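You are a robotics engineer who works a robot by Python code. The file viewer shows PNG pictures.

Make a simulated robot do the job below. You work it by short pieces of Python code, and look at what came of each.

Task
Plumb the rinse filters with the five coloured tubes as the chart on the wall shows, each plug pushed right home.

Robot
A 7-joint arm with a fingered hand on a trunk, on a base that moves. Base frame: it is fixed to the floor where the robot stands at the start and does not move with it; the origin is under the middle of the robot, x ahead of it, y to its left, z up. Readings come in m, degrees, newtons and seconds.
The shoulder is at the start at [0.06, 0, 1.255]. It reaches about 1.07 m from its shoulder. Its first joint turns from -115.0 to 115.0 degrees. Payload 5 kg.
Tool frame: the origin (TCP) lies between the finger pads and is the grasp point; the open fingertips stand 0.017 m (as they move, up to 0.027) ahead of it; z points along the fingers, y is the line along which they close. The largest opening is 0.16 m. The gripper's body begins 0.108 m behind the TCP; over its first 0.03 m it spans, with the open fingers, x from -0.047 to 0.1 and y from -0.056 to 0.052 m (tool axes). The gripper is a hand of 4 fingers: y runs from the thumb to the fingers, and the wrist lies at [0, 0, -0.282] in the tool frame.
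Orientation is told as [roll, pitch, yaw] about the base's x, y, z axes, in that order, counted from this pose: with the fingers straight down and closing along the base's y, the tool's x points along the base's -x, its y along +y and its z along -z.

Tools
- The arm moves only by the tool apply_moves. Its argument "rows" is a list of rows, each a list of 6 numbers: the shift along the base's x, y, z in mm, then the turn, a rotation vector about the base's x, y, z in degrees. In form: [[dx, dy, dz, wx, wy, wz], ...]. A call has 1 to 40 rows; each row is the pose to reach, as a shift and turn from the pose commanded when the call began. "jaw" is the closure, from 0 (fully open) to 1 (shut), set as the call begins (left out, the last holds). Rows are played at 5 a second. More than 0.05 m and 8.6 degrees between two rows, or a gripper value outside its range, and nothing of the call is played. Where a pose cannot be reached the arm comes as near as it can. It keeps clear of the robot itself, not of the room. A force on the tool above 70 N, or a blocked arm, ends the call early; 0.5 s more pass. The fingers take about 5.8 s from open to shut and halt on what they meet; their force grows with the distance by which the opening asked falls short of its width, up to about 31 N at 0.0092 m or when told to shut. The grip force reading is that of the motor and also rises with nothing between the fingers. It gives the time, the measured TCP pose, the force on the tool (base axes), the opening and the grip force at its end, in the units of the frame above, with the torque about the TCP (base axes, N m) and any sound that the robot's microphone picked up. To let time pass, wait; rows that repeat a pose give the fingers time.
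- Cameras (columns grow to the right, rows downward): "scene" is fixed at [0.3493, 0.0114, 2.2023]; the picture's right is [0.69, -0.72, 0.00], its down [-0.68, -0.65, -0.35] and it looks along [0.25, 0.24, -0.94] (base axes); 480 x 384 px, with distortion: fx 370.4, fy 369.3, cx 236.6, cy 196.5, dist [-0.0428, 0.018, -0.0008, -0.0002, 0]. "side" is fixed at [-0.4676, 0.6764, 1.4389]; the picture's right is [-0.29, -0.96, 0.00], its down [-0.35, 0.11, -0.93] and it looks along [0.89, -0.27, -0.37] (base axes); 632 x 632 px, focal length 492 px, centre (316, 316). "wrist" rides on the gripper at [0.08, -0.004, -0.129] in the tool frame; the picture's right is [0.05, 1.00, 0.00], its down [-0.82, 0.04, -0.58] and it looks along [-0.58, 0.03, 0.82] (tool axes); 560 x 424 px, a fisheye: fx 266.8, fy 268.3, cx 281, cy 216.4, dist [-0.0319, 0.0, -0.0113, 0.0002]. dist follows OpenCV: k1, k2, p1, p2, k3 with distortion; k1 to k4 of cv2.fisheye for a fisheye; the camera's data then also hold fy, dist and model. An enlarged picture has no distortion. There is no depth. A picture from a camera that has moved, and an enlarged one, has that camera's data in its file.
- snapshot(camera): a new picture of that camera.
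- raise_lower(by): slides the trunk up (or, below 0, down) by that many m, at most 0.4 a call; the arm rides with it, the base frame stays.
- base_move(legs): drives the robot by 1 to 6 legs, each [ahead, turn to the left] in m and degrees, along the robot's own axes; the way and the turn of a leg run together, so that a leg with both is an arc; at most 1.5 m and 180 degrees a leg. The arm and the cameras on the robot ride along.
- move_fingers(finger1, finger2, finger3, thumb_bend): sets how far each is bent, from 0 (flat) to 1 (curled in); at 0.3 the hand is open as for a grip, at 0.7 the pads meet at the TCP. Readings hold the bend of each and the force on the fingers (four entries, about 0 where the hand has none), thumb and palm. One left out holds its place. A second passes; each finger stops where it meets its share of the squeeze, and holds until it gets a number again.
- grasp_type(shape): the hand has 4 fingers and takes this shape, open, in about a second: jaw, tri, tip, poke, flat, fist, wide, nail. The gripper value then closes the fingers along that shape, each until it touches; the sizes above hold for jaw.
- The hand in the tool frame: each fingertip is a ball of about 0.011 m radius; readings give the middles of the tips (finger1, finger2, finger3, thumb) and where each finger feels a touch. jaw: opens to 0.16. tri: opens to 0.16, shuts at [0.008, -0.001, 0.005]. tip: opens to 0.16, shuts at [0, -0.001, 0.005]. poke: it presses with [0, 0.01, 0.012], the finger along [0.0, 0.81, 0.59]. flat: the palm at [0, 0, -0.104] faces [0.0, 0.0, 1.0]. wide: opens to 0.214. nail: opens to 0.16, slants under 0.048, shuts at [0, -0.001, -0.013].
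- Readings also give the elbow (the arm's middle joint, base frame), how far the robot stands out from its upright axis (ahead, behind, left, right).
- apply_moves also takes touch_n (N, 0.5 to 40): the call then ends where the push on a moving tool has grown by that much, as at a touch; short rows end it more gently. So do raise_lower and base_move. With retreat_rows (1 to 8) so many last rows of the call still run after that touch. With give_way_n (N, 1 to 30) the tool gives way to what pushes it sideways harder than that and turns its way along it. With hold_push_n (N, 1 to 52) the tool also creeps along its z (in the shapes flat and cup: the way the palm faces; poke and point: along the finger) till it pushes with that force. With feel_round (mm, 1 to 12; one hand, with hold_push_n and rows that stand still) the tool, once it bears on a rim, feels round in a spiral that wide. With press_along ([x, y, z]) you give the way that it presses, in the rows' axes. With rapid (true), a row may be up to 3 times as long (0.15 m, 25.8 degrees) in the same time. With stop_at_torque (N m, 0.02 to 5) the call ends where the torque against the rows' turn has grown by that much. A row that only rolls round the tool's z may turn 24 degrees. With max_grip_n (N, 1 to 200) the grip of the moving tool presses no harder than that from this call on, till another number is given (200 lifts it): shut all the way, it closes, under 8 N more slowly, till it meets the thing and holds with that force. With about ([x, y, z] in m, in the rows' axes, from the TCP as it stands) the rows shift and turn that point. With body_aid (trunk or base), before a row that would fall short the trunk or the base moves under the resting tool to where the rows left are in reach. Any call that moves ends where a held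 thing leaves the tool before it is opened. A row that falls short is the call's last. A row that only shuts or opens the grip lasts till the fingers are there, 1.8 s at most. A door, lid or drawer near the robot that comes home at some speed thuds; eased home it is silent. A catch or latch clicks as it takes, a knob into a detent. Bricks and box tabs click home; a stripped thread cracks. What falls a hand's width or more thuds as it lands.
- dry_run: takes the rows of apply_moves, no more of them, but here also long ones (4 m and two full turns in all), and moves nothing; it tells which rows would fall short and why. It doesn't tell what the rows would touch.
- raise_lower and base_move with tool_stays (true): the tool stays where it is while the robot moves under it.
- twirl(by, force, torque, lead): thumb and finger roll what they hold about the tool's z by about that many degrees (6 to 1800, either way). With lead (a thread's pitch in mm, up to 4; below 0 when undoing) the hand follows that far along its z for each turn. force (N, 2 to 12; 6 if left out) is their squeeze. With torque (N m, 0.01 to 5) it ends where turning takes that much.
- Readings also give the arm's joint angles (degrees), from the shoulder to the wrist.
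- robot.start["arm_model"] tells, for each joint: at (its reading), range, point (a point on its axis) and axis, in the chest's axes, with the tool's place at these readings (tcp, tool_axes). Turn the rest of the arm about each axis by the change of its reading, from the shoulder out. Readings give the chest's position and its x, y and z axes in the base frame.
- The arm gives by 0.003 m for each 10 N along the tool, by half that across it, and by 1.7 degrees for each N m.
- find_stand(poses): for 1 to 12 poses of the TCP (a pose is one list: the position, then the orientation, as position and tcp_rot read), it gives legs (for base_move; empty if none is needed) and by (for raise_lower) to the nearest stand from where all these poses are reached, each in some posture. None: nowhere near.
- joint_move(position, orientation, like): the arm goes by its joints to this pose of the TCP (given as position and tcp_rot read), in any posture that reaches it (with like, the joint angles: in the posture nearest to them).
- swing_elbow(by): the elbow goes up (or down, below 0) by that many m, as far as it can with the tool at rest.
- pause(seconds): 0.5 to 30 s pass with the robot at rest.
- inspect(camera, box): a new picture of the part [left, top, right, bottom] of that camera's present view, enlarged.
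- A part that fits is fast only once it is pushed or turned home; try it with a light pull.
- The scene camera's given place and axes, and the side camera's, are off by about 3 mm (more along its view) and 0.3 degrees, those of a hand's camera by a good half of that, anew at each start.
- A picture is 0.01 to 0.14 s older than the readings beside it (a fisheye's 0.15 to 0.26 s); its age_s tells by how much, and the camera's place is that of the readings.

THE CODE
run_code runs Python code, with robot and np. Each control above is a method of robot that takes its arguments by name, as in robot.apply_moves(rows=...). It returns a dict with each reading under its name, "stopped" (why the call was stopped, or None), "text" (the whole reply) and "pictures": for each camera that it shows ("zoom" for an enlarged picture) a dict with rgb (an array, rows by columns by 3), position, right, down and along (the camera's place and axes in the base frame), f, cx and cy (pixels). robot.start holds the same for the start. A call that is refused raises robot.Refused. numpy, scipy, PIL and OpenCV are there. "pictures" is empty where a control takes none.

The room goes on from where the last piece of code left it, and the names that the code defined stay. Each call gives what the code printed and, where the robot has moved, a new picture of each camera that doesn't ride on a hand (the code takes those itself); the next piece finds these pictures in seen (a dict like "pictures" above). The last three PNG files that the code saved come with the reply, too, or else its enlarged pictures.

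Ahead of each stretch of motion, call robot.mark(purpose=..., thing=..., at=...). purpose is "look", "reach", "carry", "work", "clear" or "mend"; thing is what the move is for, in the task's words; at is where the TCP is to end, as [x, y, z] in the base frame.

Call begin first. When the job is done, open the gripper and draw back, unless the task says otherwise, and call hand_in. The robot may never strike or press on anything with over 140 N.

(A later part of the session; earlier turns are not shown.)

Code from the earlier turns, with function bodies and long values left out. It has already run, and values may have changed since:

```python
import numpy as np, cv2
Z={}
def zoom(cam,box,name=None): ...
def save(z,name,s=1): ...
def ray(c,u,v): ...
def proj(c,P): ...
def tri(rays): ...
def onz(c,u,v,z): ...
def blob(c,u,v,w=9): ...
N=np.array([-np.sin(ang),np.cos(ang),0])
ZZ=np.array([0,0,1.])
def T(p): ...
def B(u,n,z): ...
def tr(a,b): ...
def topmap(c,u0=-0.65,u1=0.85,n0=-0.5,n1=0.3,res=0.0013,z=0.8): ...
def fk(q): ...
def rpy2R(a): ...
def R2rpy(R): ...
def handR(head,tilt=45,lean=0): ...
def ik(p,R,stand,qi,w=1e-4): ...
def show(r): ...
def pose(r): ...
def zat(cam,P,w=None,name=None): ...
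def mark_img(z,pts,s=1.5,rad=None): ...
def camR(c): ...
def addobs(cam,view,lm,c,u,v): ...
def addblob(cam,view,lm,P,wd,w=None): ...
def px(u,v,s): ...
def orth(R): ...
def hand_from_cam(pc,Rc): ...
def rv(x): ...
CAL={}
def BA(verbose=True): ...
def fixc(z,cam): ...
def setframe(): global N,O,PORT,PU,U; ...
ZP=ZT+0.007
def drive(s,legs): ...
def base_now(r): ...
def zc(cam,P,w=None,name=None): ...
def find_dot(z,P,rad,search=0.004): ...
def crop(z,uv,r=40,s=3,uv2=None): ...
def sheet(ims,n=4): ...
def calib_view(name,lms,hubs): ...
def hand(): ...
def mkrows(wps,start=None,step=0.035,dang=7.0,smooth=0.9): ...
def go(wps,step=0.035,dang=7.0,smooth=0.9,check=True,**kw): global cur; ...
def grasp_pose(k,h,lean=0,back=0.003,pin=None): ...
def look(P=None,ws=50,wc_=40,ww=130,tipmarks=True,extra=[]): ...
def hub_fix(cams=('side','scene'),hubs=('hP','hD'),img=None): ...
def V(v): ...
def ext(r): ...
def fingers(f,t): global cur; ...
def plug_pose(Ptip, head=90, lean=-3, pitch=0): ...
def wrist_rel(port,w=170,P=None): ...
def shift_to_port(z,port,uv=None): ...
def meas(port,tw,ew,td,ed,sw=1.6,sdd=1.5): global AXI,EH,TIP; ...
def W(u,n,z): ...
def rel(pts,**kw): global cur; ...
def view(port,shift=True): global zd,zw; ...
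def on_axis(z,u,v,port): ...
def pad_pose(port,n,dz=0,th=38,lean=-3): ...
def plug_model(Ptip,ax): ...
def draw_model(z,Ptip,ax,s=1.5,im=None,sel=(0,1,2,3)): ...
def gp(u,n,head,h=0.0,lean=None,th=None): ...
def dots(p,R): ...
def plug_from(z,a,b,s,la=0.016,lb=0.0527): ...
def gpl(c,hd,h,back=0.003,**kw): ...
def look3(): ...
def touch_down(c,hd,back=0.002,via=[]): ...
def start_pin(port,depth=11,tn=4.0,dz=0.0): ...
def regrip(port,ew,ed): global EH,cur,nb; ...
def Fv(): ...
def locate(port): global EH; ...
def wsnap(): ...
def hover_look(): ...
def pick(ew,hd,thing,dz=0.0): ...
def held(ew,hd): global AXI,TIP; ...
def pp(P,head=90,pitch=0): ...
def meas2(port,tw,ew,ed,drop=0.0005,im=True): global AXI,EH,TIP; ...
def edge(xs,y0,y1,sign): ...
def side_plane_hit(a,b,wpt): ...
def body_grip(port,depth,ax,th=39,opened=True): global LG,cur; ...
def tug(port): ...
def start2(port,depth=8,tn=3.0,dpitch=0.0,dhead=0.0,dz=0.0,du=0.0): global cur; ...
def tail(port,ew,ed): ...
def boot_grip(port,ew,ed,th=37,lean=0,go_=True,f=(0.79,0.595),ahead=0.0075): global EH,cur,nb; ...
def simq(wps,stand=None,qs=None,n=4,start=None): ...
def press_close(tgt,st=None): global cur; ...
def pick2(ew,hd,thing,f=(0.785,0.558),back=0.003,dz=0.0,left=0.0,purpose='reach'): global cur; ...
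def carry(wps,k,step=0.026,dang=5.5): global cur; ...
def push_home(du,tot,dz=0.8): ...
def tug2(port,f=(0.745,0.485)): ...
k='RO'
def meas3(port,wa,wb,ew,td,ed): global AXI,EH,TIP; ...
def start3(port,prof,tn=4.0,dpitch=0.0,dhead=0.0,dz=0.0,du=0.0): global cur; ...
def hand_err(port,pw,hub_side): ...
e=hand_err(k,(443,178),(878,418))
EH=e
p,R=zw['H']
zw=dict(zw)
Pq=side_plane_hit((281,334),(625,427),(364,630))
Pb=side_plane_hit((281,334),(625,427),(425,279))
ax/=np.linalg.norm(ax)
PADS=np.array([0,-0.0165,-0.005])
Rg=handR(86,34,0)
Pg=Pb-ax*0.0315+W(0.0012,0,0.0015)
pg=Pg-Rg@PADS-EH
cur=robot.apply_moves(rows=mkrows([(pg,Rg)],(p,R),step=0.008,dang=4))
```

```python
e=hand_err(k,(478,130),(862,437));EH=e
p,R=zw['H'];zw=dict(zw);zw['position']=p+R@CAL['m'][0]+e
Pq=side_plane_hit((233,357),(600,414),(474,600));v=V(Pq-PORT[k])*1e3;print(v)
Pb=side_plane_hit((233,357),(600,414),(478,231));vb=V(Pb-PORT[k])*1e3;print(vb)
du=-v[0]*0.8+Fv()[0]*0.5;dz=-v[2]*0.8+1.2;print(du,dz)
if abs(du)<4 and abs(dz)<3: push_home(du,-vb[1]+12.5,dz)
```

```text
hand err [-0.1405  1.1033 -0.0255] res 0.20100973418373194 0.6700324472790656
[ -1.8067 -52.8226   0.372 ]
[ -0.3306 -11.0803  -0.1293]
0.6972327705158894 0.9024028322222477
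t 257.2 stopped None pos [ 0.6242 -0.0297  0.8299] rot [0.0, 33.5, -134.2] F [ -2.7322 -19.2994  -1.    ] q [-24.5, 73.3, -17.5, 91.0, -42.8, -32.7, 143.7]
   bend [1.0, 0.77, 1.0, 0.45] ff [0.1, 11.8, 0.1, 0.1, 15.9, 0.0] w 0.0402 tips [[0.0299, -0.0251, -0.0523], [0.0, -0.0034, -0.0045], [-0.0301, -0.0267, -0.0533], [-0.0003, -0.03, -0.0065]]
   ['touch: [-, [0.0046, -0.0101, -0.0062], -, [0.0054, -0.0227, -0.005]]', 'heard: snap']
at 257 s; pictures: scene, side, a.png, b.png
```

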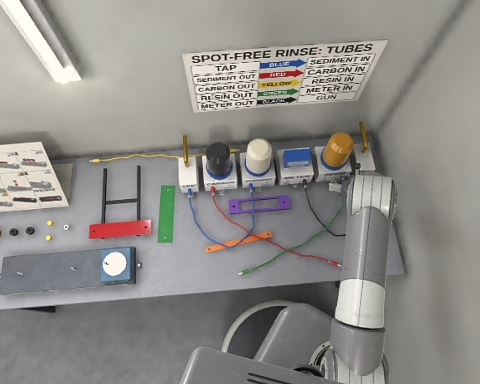

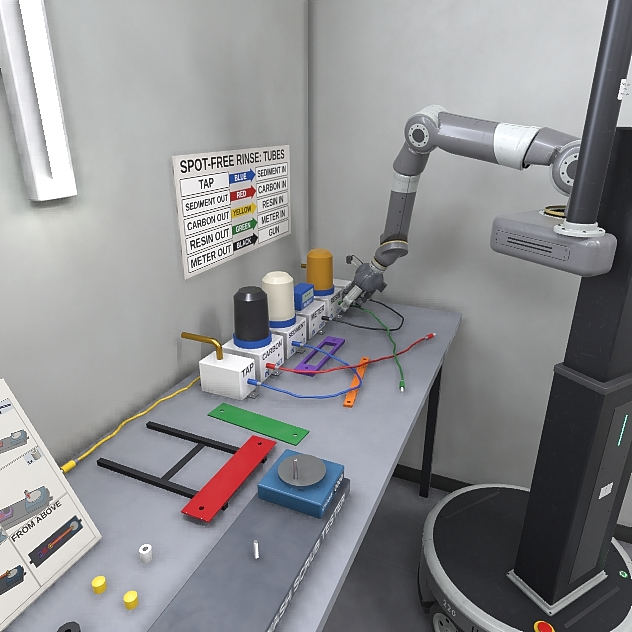

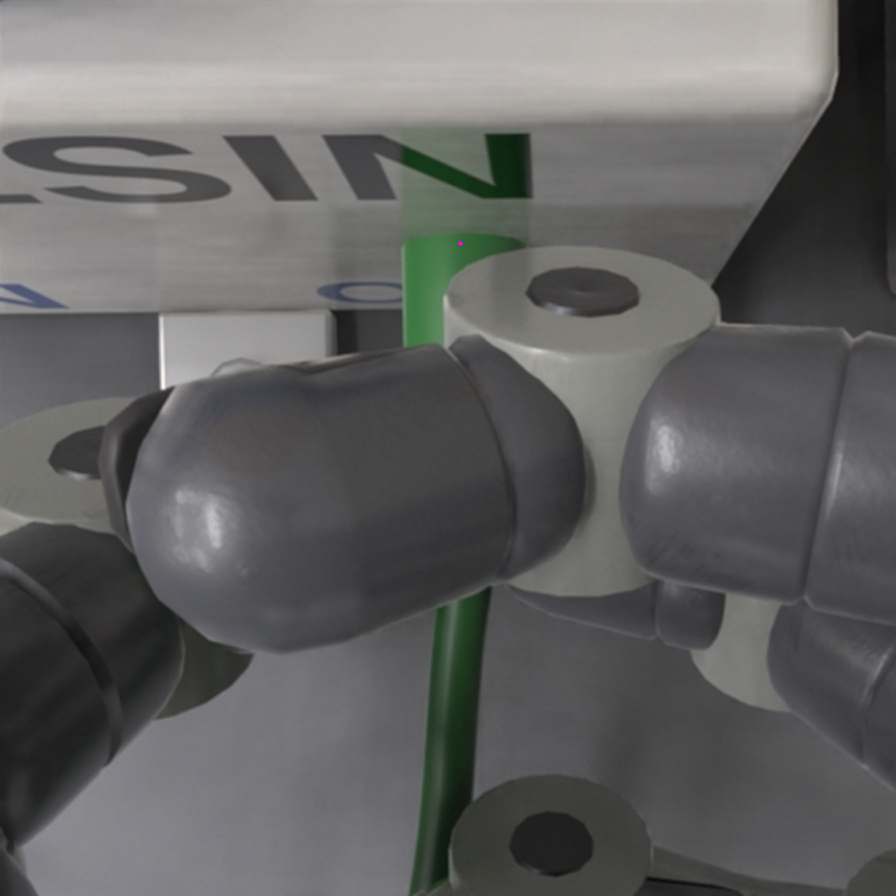

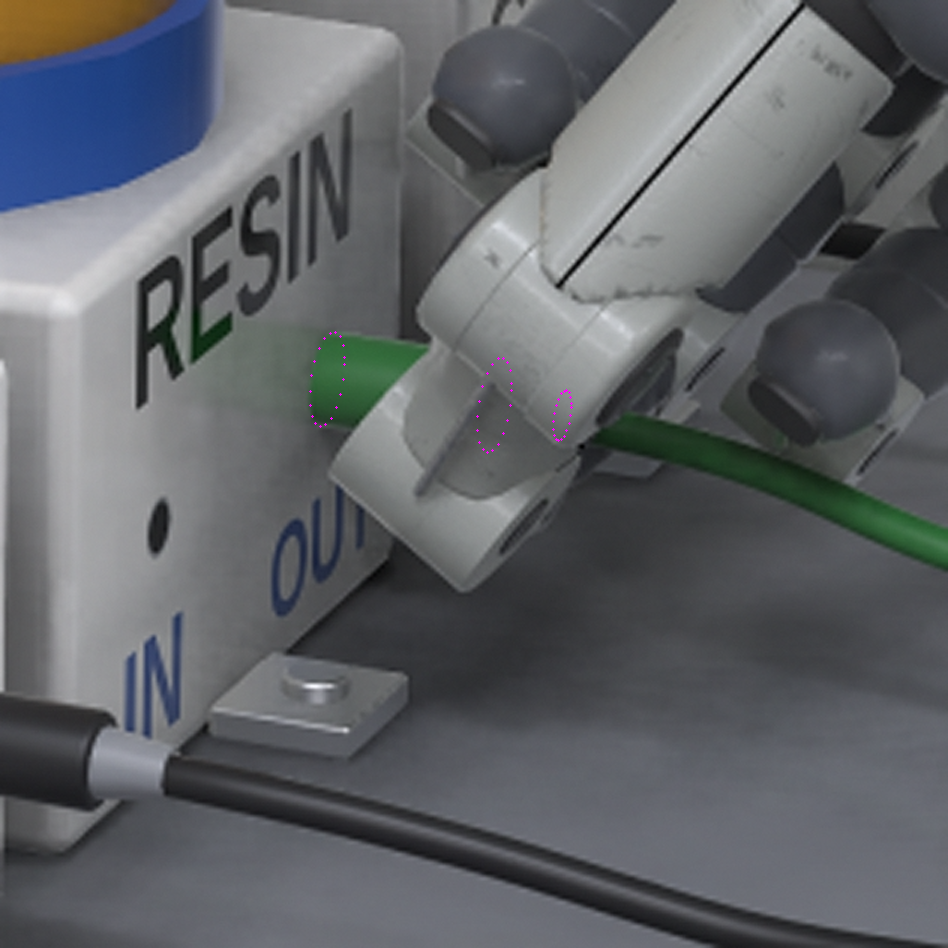

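```python
tug2(k,f=(0.753,0.485))
z=zc('scene',B(0.19,-0.335,0.8),40,'s1');save(mark_img(z,[],2),'b')
z=zc('scene',B(0.35,-0.2,0.8),200,'s2');save(mark_img(z,[],2.4),'c')
```

```text
t 258.3 stopped None pos [ 0.6214 -0.0319  0.8325] rot [-0.1, 33.8, -134.8] F [ 0.1532  6.0858 -0.3   ] q [-25.5, 73.0, -18.4, 92.5, -40.1, -34.3, 143.1]
   bend [1.0, 0.77, 1.0, 0.44] ff [0.0, 4.8, 0.0, 0.0, 5.5, 0.1] w 0.0396 tips [[0.0299, -0.0251, -0.0523], [-0.0003, -0.002, -0.0057], [-0.0295, -0.0257, -0.053], [-0.0003, -0.0274, -0.0073]]
   ['touch: [-, [0.0017, -0.0105, -0.0066], -, [0.0038, -0.0188, -0.0072]]']
t 259.6 stopped None pos [ 0.6214 -0.035   0.8332] rot [-0.2, 33.8, -134.8] F [-0.1863  0.3678  0.2   ] q [-25.5, 72.9, -18.5, 92.9, -40.0, -34.5, 143.0]
   bend [1.0, 0.75, 1.0, 0.44] ff [0.1, 0.0, 0.1, 0.0, 0.1, 0.1] w 0.0464 tips [[0.0299, -0.0251, -0.0523], [0.0006, 0.0007, -0.0004], [-0.0291, -0.0258, -0.0524], [-0.0001, -0.0436, -0.0019]]
   ['mean force: [1.6, 0.78, -0.17]']
   gf 0.0
at 260 s; pictures: scene, side, a.png, b.png, c.png
```

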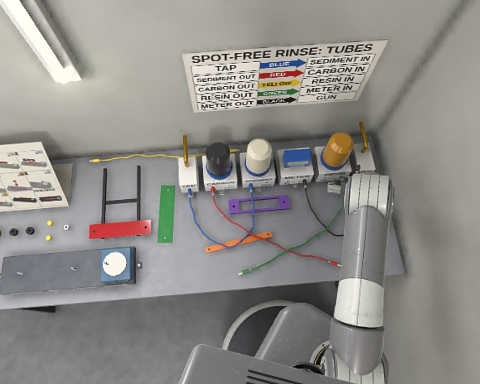

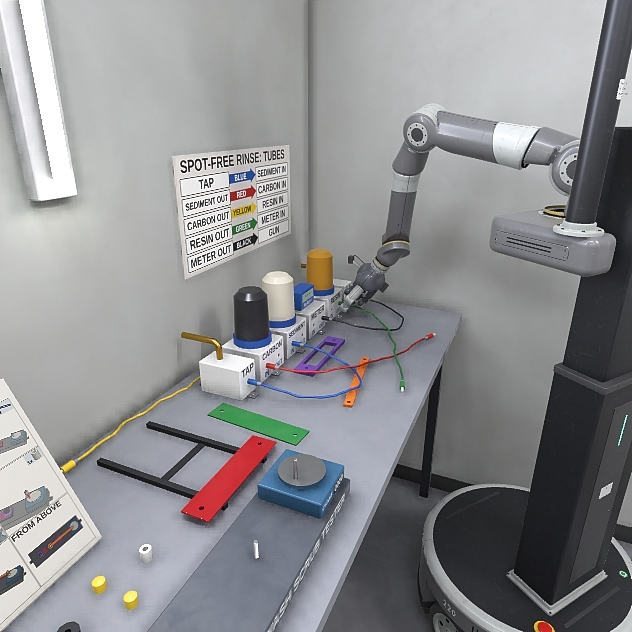

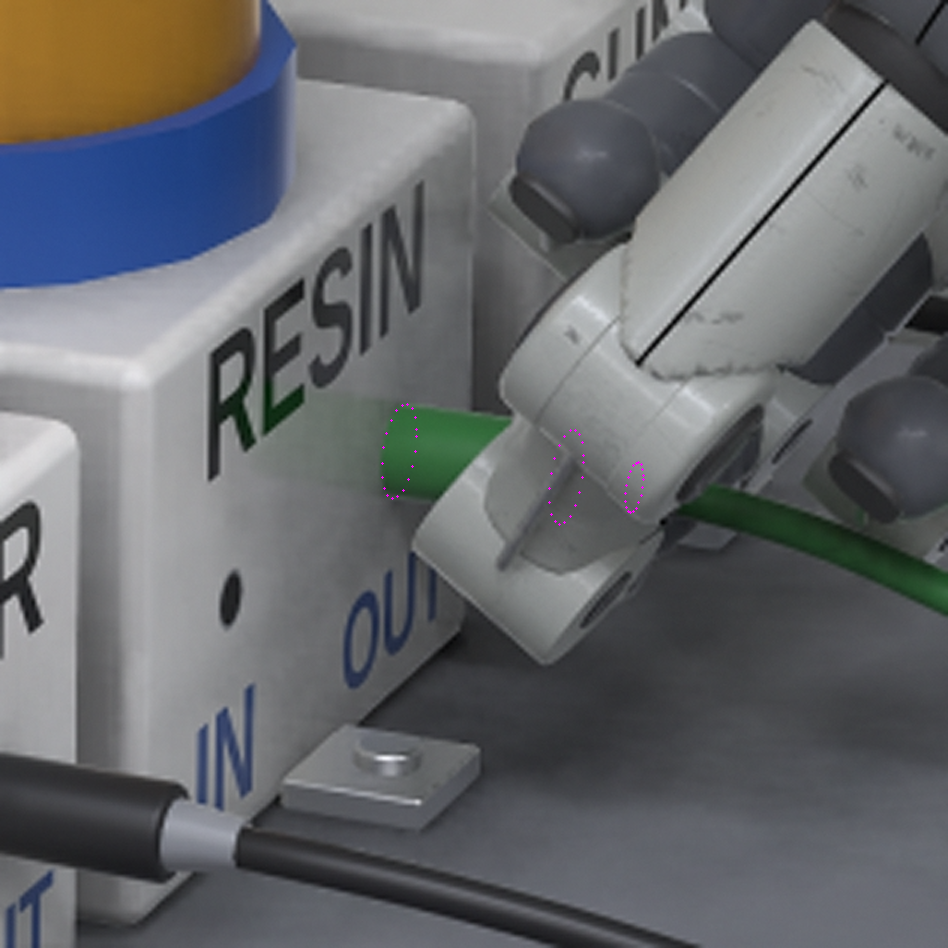

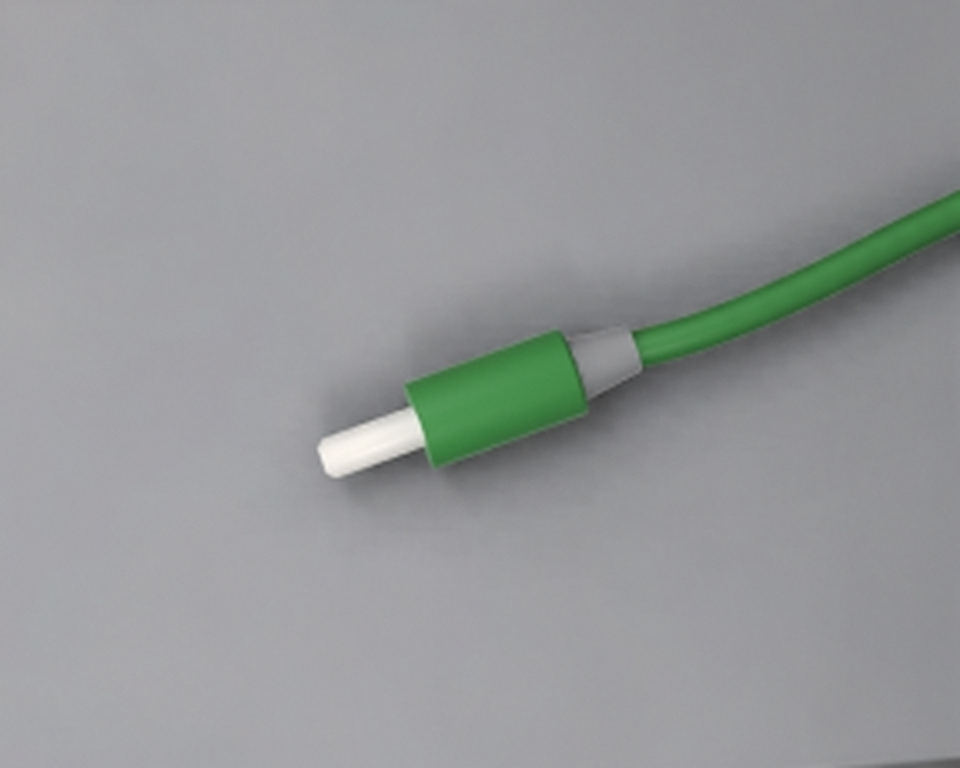

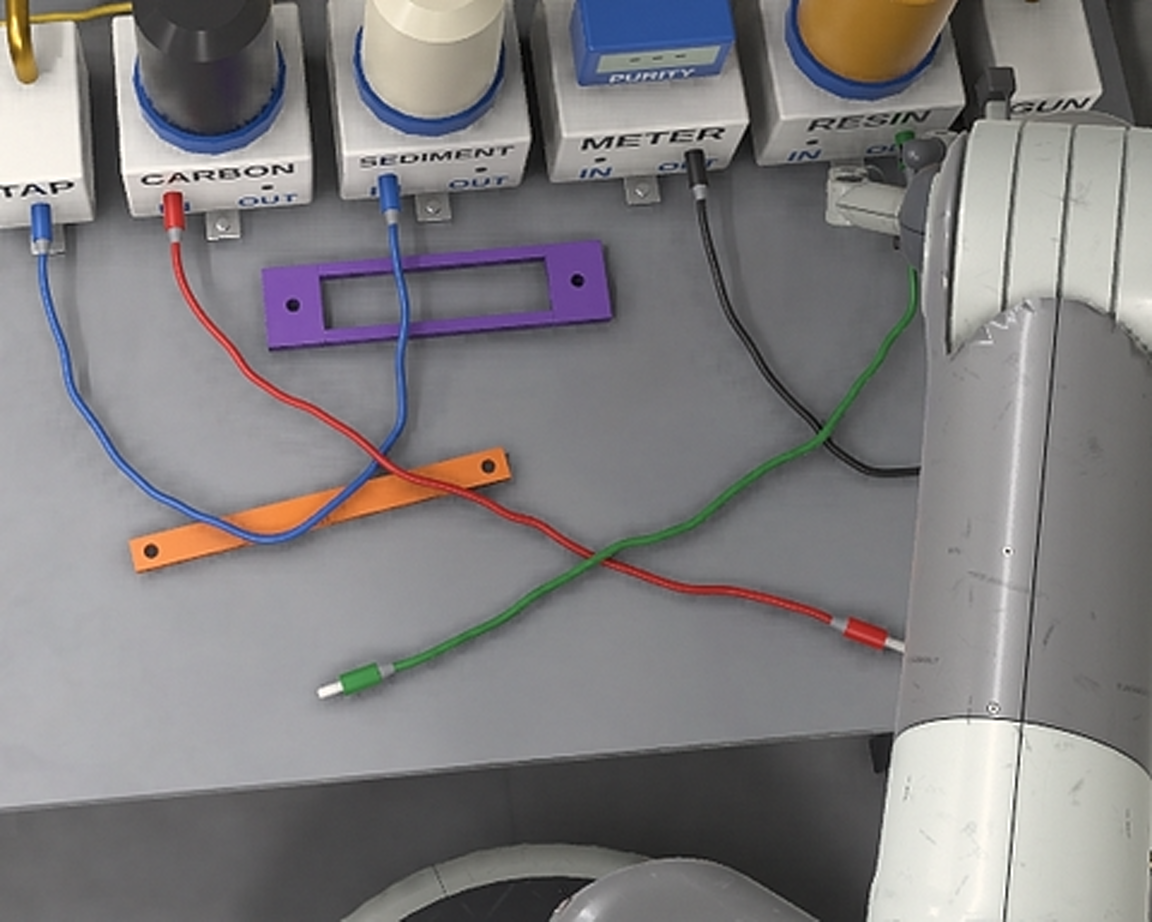

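```python
c,hd=plug_from(Z['s1'],(322,460),(638,347),2,0.0,0.0527);hd%=360
p,R=hand()
wps=[(p+W(0.004,-0.008,0.036),R,2.2),gp(0.50,-0.17,120,0.09),gp(0.24,-0.31,180,0.07),gpl(c,hd,0.04,0.005),(*gpl(c,hd,0.018,0.005),1.5)]
robot.mark(purpose='reach',thing='green tube plug',at=gpl(c,hd,0)[0].tolist())
def travel(wps,step=0.04,dang=7.5):
    global cur
    rows=mkrows(wps,None,step,dang,0.7);d=robot.dry_run(rows=rows)['text'];print(len(rows),d[:400])
    if not d.startswith('every row'): return False
    cur=robot.apply_moves(rows=rows);show(cur);ext(cur);hand();look3();return True
travel(wps)
```

```text
centre [ 0.1916 -0.3393  0.8065] head -165.58657870067893 len err 3.164865225697977e-05
19 every row is in reach
fingertips at the last pose, as now bent (base frame): [[0.536, 0.135, 0.89], [0.542, 0.158, 0.83], [0.579, 0.111, 0.856], [0.522, 0.118, 0.833]]
t 263.8 stopped None pos [ 0.1884 -0.3194  0.8298] rot [-3.2, 36.0, -28.1] F [-0.0958 -0.3476 -0.5   ] q [-56.4, 69.4, -14.6, 114.5, -74.7, -58.1, 104.5]
   bend [1.0, 0.75, 1.0, 0.44] ff [0.0, 0.1, 0.1, 0.0, 0.0, 0.0] w 0.047 tips [[0.0299, -0.0251, -0.0523], [-0.0001, 0.0, -0.001], [-0.0291, -0.0258, -0.0524], [-0.0001, -0.0436, -0.0019]]
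at 264 s; pictures: scene, side, a.png, b.png, c.png
```

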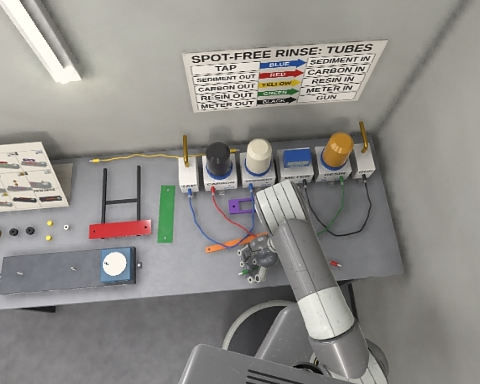

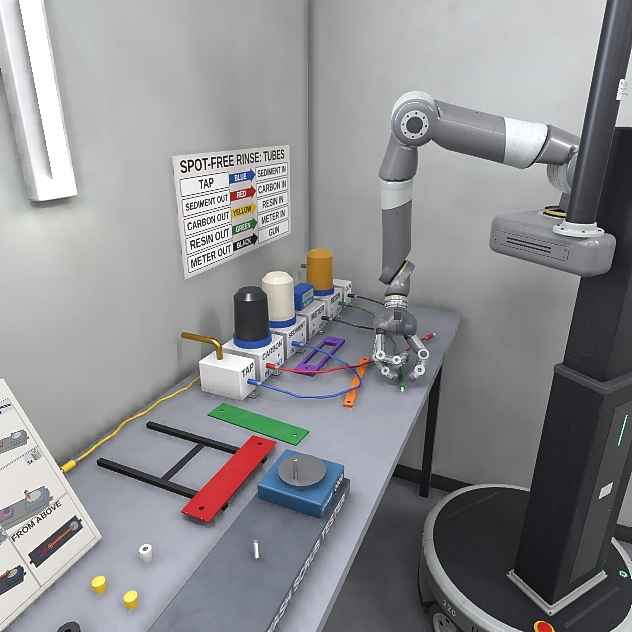

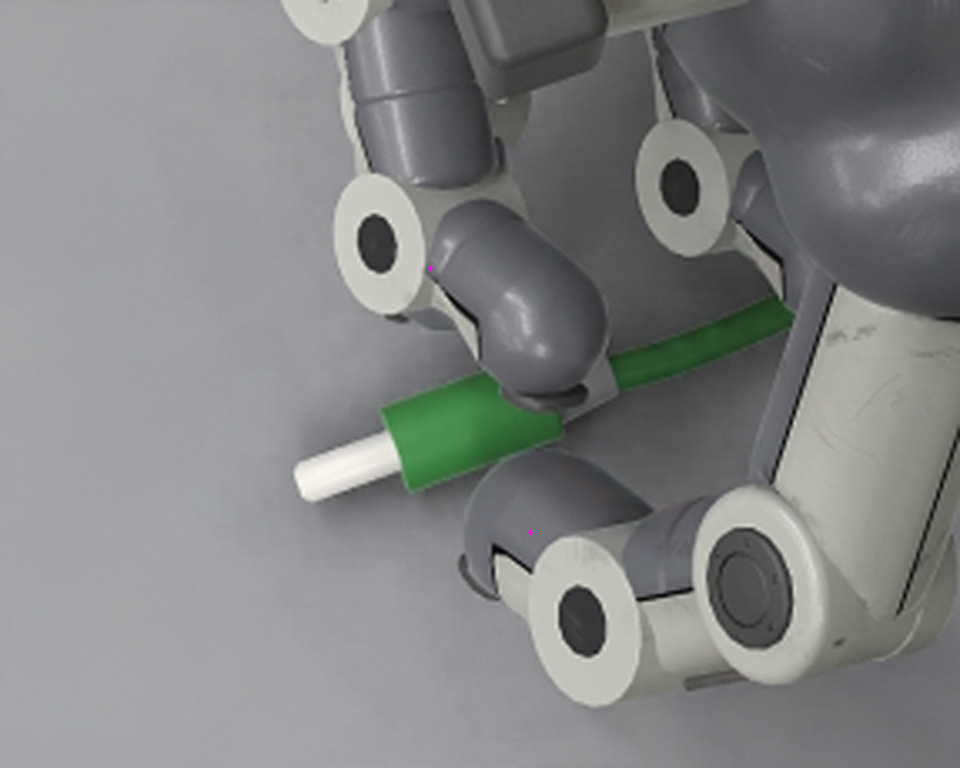

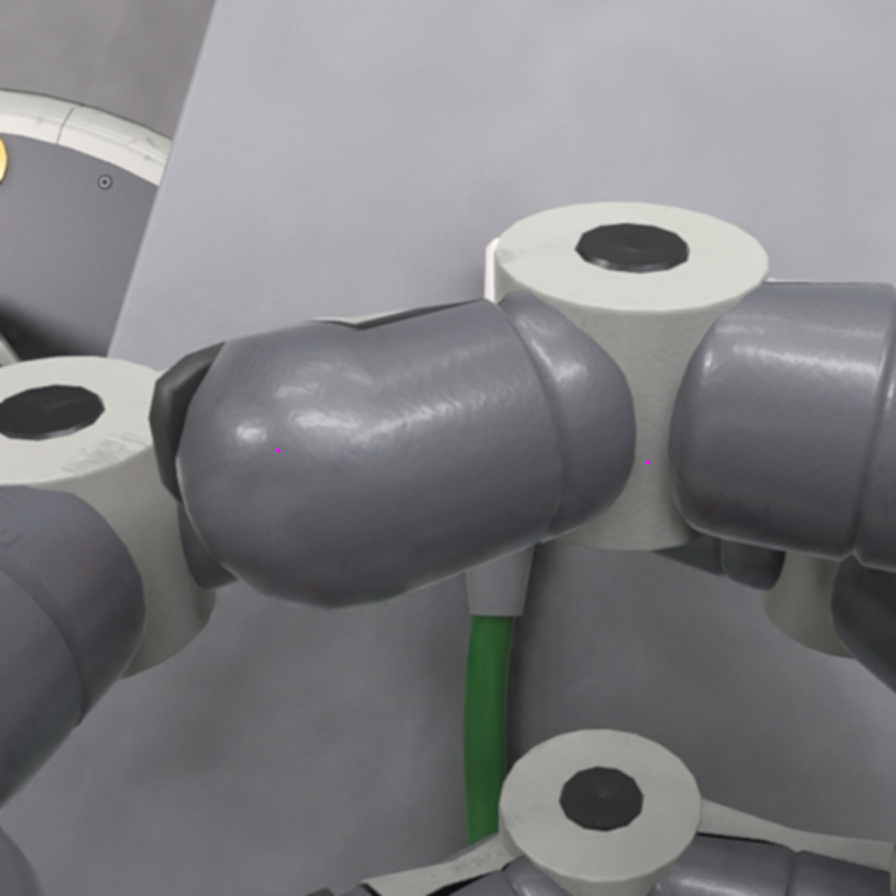

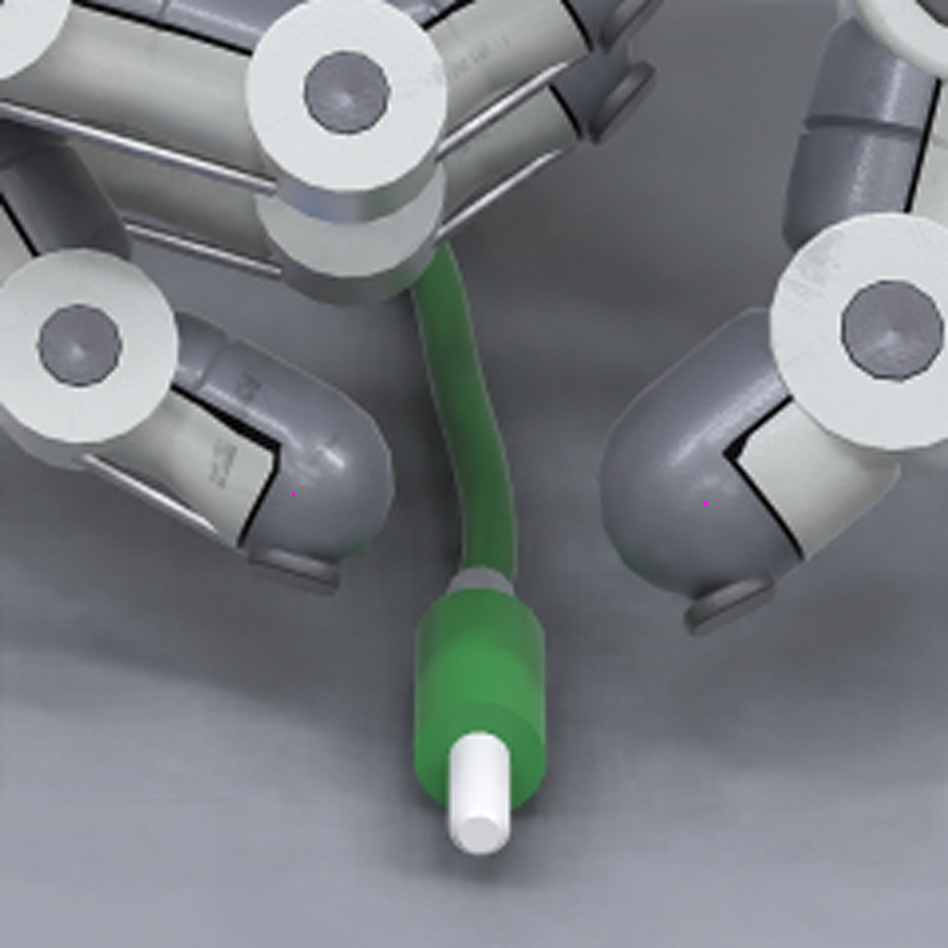

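```python
pick2((495,613),hd,'green tube plug',left=0.0005,back=0.0045,dz=0.0005)
hand();look3()
```

```text
centre by wrist [ 0.188  -0.3396  0.8065]
t 265.5 stopped None pos [ 0.1898 -0.3225  0.8103] rot [-3.5, 36.1, -28.3] F [-0.4988 -0.0351  5.2   ] q [-56.2, 72.1, -14.3, 112.8, -73.5, -58.0, 103.5]
   bend [1.0, 0.75, 1.0, 0.46] ff [0.0, 2.6, 0.0, 0.0, 2.1, 0.0] w 0.0444 tips [[0.0299, -0.0251, -0.0523], [0.0005, 0.0003, -0.002], [-0.0291, -0.0258, -0.0524], [-0.0004, -0.0431, -0.0042]]
   ['touch: [-, [-0.006, -0.0054, 0.0098], -, [-0.0081, -0.0393, 0.0111]]']
t 266.8 stopped None pos [ 0.1901 -0.3225  0.8101] rot [-3.4, 36.1, -28.3] F [0.6452 1.088  3.7   ] q [-56.3, 72.1, -14.4, 112.9, -73.3, -58.1, 103.3]
   bend [1.0, 0.77, 1.0, 0.55] ff [0.0, 7.4, 0.0, 0.0, 8.7, 0.0] w 0.0417 tips [[0.0299, -0.0251, -0.0523], [-0.0002, -0.004, -0.0057], [-0.0291, -0.0258, -0.0524], [-0.0003, -0.0323, -0.0052]]
   ['mean force: [-0.48, -0.75, 3.44]', 'touch: [-, [-0.003, -0.0108, 0.003], -, [-0.0033, -0.0242, 0.0016]]']
   gf 7.8
at 267 s; pictures: scene, side, a.png, b.png, c.png
```

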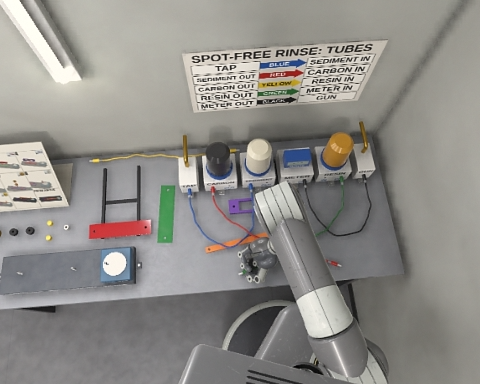

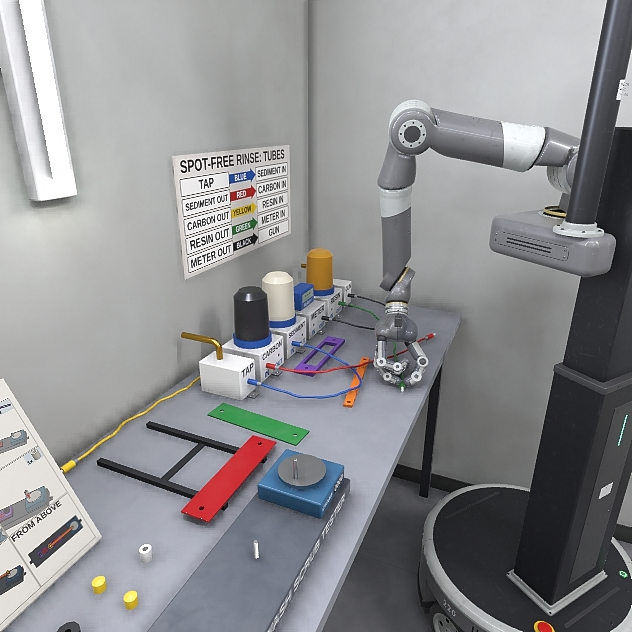

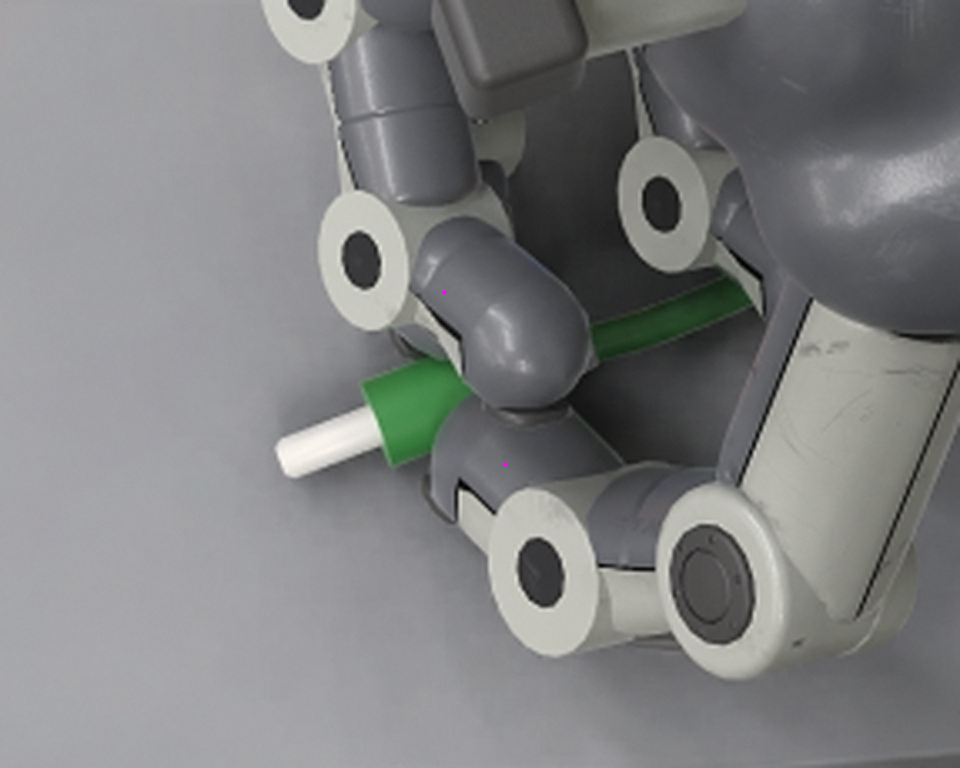

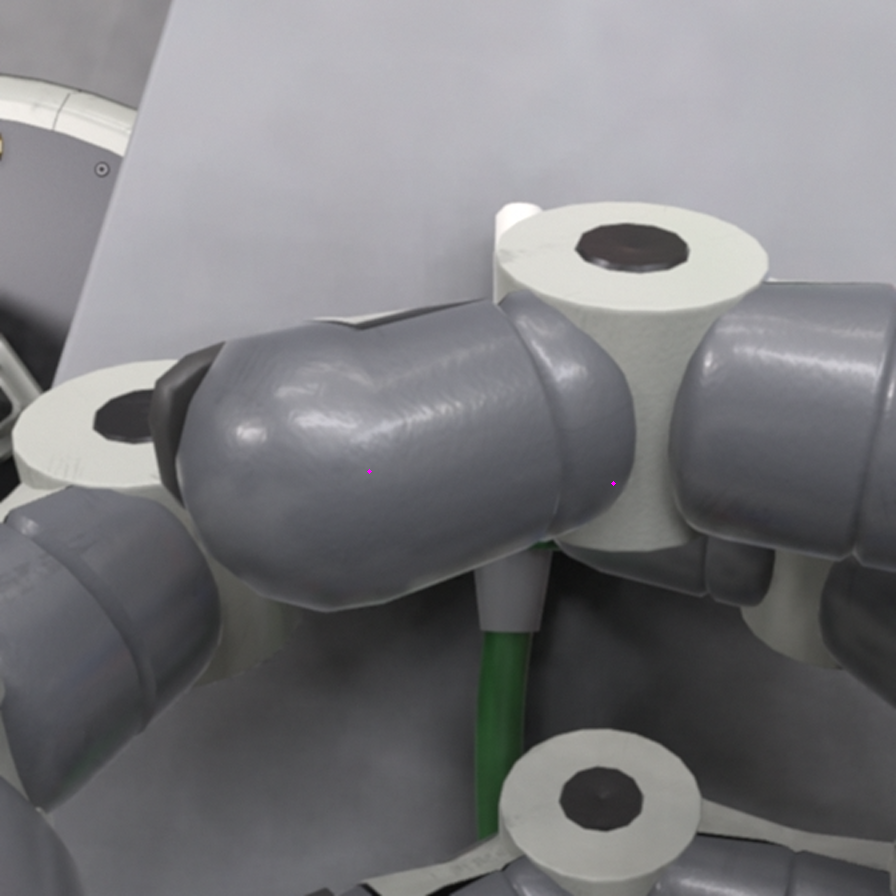

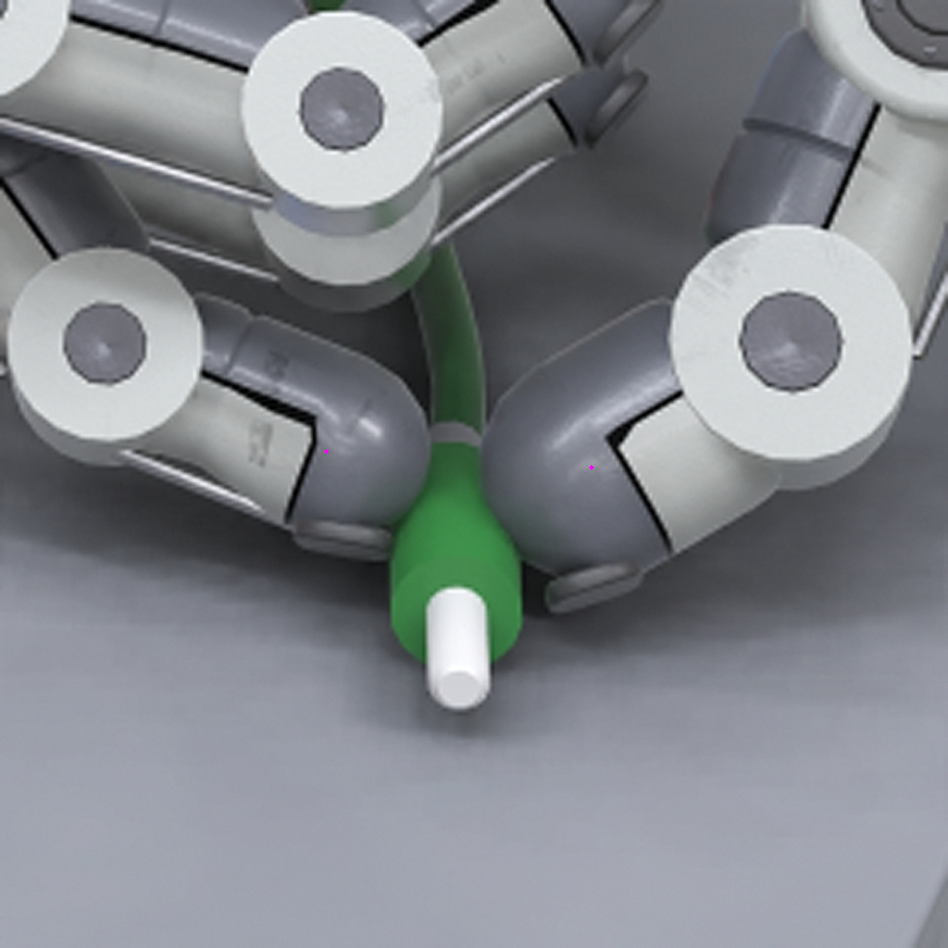

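```python
c,hd=plug_from(Z['lw'],(519,209),(509,630),1.6,0.0,0.0527);hd%=360
held((509,630),hd)
p,R=hand();k='MI'
wps=[(p+0.018*ZZ,R,3),pp(B(0.19,-0.29,0.845),172),pp(B(0.26,-0.185,0.856),140),pp(B(0.35,-0.085,0.85),108),pp(B(0.389,-0.037,0.841),93),(*pp(PORT[k]-0.012*N),1.5)]
robot.mark(purpose='carry',thing='green tube plug to METER IN',at=wps[-1][0].tolist())
carry(wps,k)
if cur['stopped'] is None: view(k)
```

```text
centre [ 0.1905 -0.3381  0.8065] head -164.49931007734253 len err -0.0006237137009656238
TIP [ 0.0221 -0.017   0.0222] AXI [ 0.8076 -0.0187  0.5895]
24 every row is in reach
fingertips at the last pose, as now bent (base frame): [[0.869, 0.233, 0.904], [0.885, 0.222, 0.848], [0.835, 0.198, 0.87], [0.865, 0.241, 0.849]]
t 268.2 stopped stopped in row 6: the held thing left the tool; the commanded pose is now the measured one pos [ 0.2058 -0.3007  0.8374] rot [-3.4, 35.6, -39.1] F [ 1.0833  0.2767 -1.    ] q [-52.4, 67.6, -13.7, 117.3, -68.8, -57.0, 104.8]
   bend [1.0, 0.78, 1.0, 0.57] ff [0.0, 0.0, 0.0, 0.0, 0.1, 0.0] w 0.0408 tips [[0.0299, -0.0251, -0.0523], [-0.0001, -0.0058, -0.008], [-0.0291, -0.0258, -0.0524], [-0.0006, -0.0282, -0.0053]]
   ['stopped in row 6: the held thing left the tool; the commanded pose is now the measured one']
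at 268 s; pictures: scene, side
```

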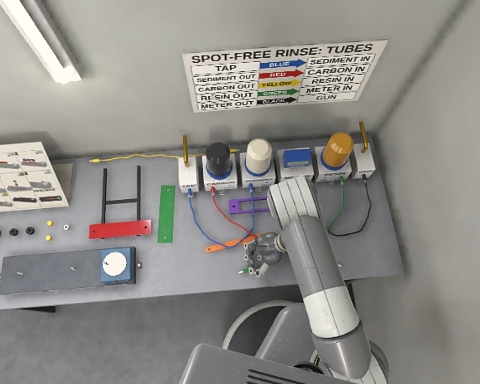

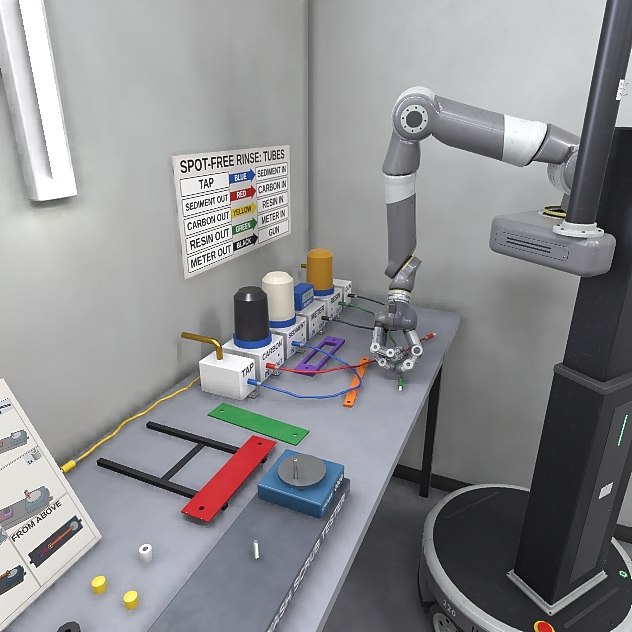

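```python
z=zc('scene',B(0.19,-0.335,0.8),40,'s1');save(mark_img(z,[],2),'a')
z=zc('side',B(0.19,-0.335,0.81),40,'s2');save(mark_img(z,[],1.5),'b')
z=zc('wrist',B(0.19,-0.335,0.81),170,'lw');save(mark_img(z,[],1.6),'c')
```

```text
at 268 s; pictures: a.png, b.png, c.png
```

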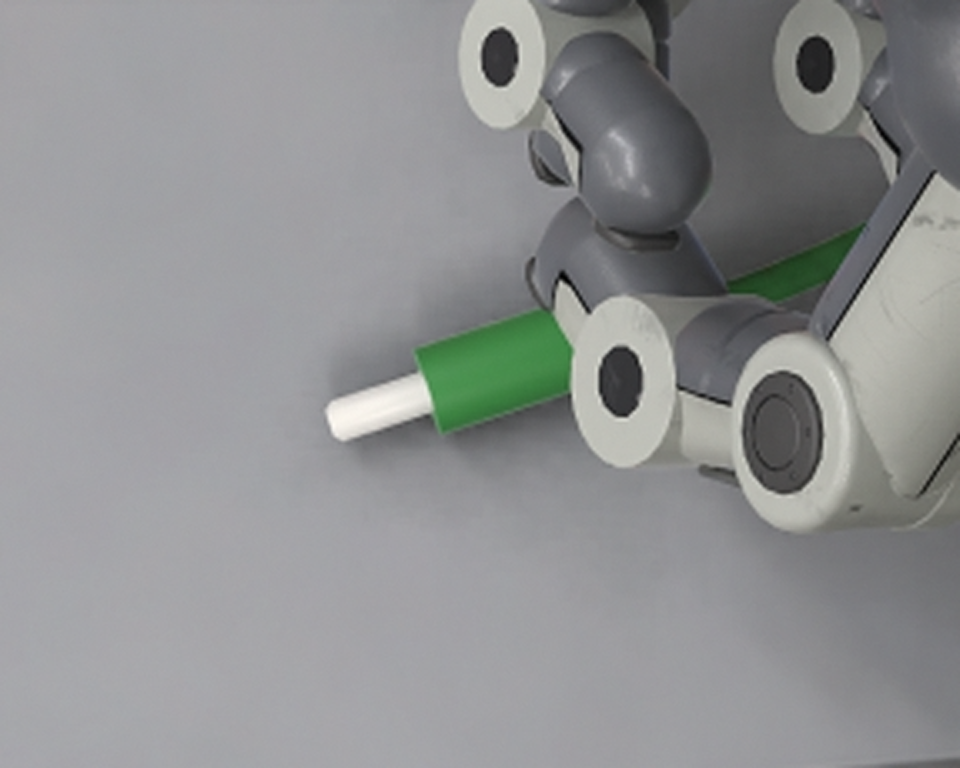

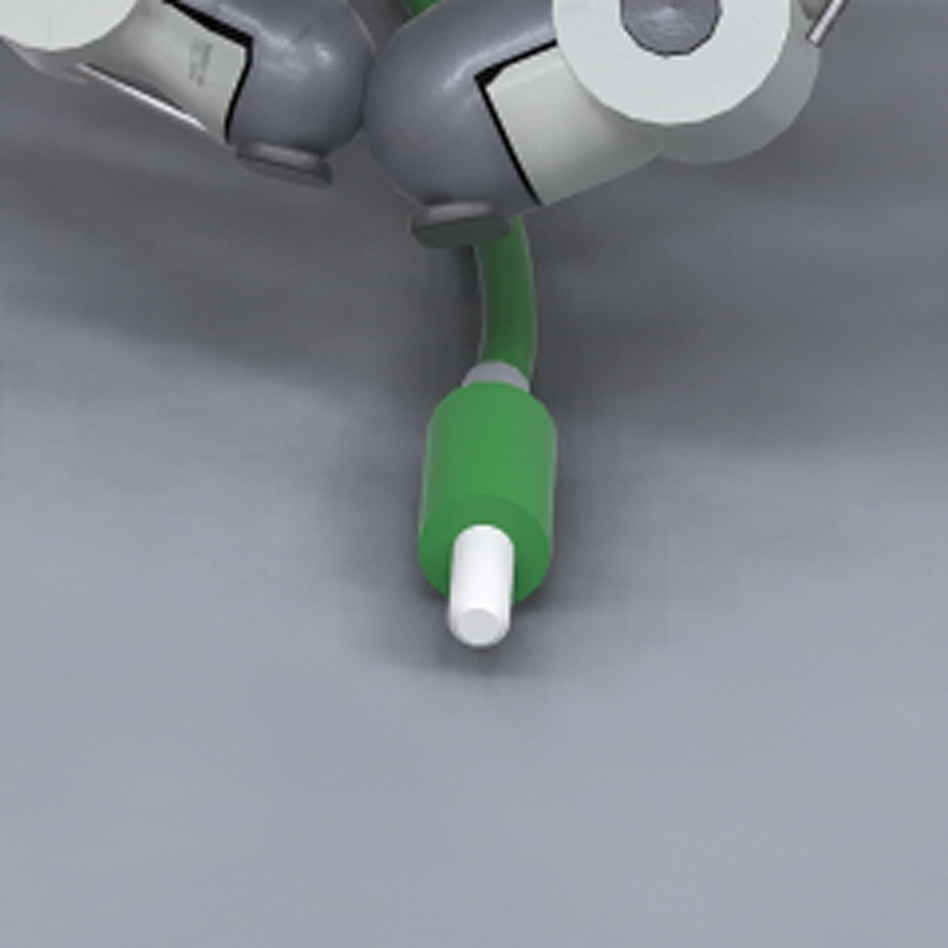

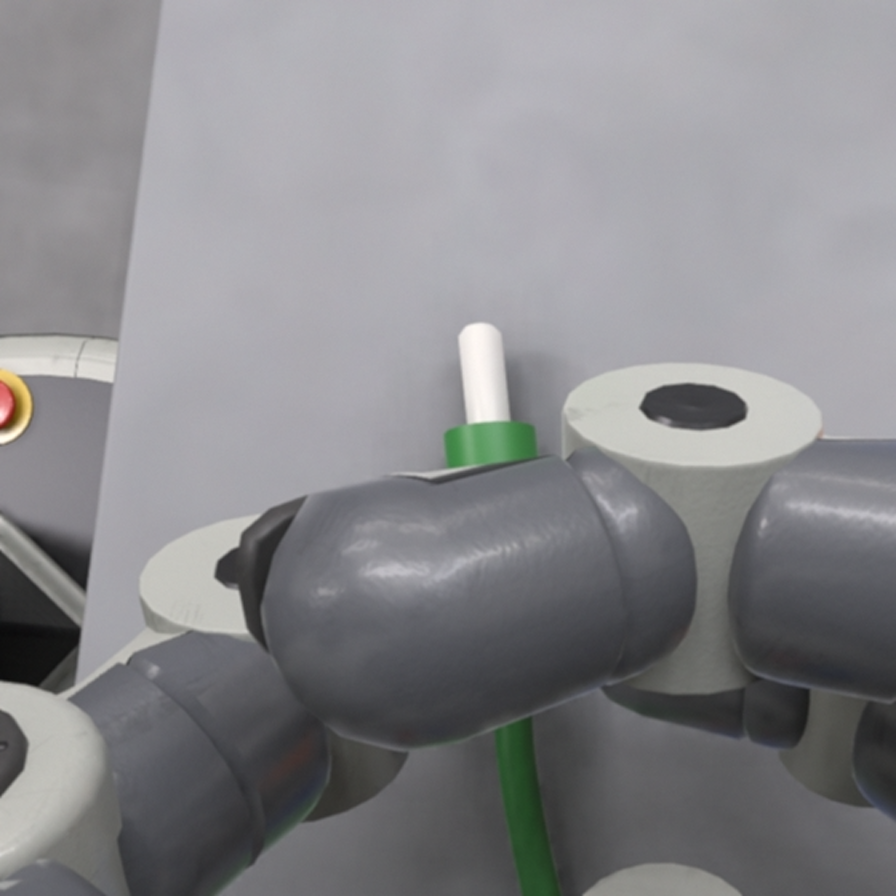

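```python
c,hd=plug_from(Z['s1'],(331,423),(429,391),2,0.0,0.016);hd%=360
hd=193.0;tp=T(onz(Z['s1'],*px(331,423,2),ZP));c=tp-0.0292*np.array([np.cos(np.radians(hd)),np.sin(np.radians(hd)),0])
robot.mark(purpose='mend',thing='green tube plug',at=gpl(c,hd,0)[0].tolist())
LEAN=2.0
fingers(0.75,0.49)
travel([(*gpl(c,hd,0.018,0.005),1.3)],step=0.015,dang=5)
```

```text
centre [ 0.1938 -0.3345  0.8065] head -167.14312966609728 len err 0.0001777433051157254
t 269.0 stopped None pos [ 0.2057 -0.3005  0.8373] rot [-3.4, 35.7, -39.0] F [-0.5993  0.5393  0.    ] q [-52.4, 67.7, -13.7, 117.3, -68.9, -57.0, 104.9]
   bend [1.0, 0.75, 1.0, 0.44] ff [0.0, 0.0, 0.0, 0.1, 0.0, 0.1] w 0.0459 tips [[0.0299, -0.0251, -0.0523], [0.0, -0.0008, -0.0004], [-0.0291, -0.0258, -0.0524], [0.0005, -0.0419, -0.0019]]
   ['mean force: [-0.03, 0.11, 0.17]']
   gf 0.1
4 every row is in reach
fingertips at the last pose, as now bent (base frame): [[0.542, 0.137, 0.889], [0.548, 0.159, 0.83], [0.585, 0.112, 0.855], [0.529, 0.122, 0.832]]
t 270.1 stopped None pos [ 0.1942 -0.3134  0.8294] rot [-2.8, 35.7, -29.6] F [0.1512 0.1309 0.    ] q [-55.1, 69.1, -14.2, 114.8, -74.1, -57.2, 103.9]
   bend [1.0, 0.75, 1.0, 0.44] ff [0.0, 0.0, 0.0, 0.0, 0.0, 0.1] w 0.0459 tips [[0.0299, -0.0251, -0.0523], [0.0, -0.0008, -0.0004], [-0.0291, -0.0258, -0.0524], [0.0001, -0.043, -0.0017]]
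at 270 s; pictures: scene, side, a.png, b.png, c.png
```

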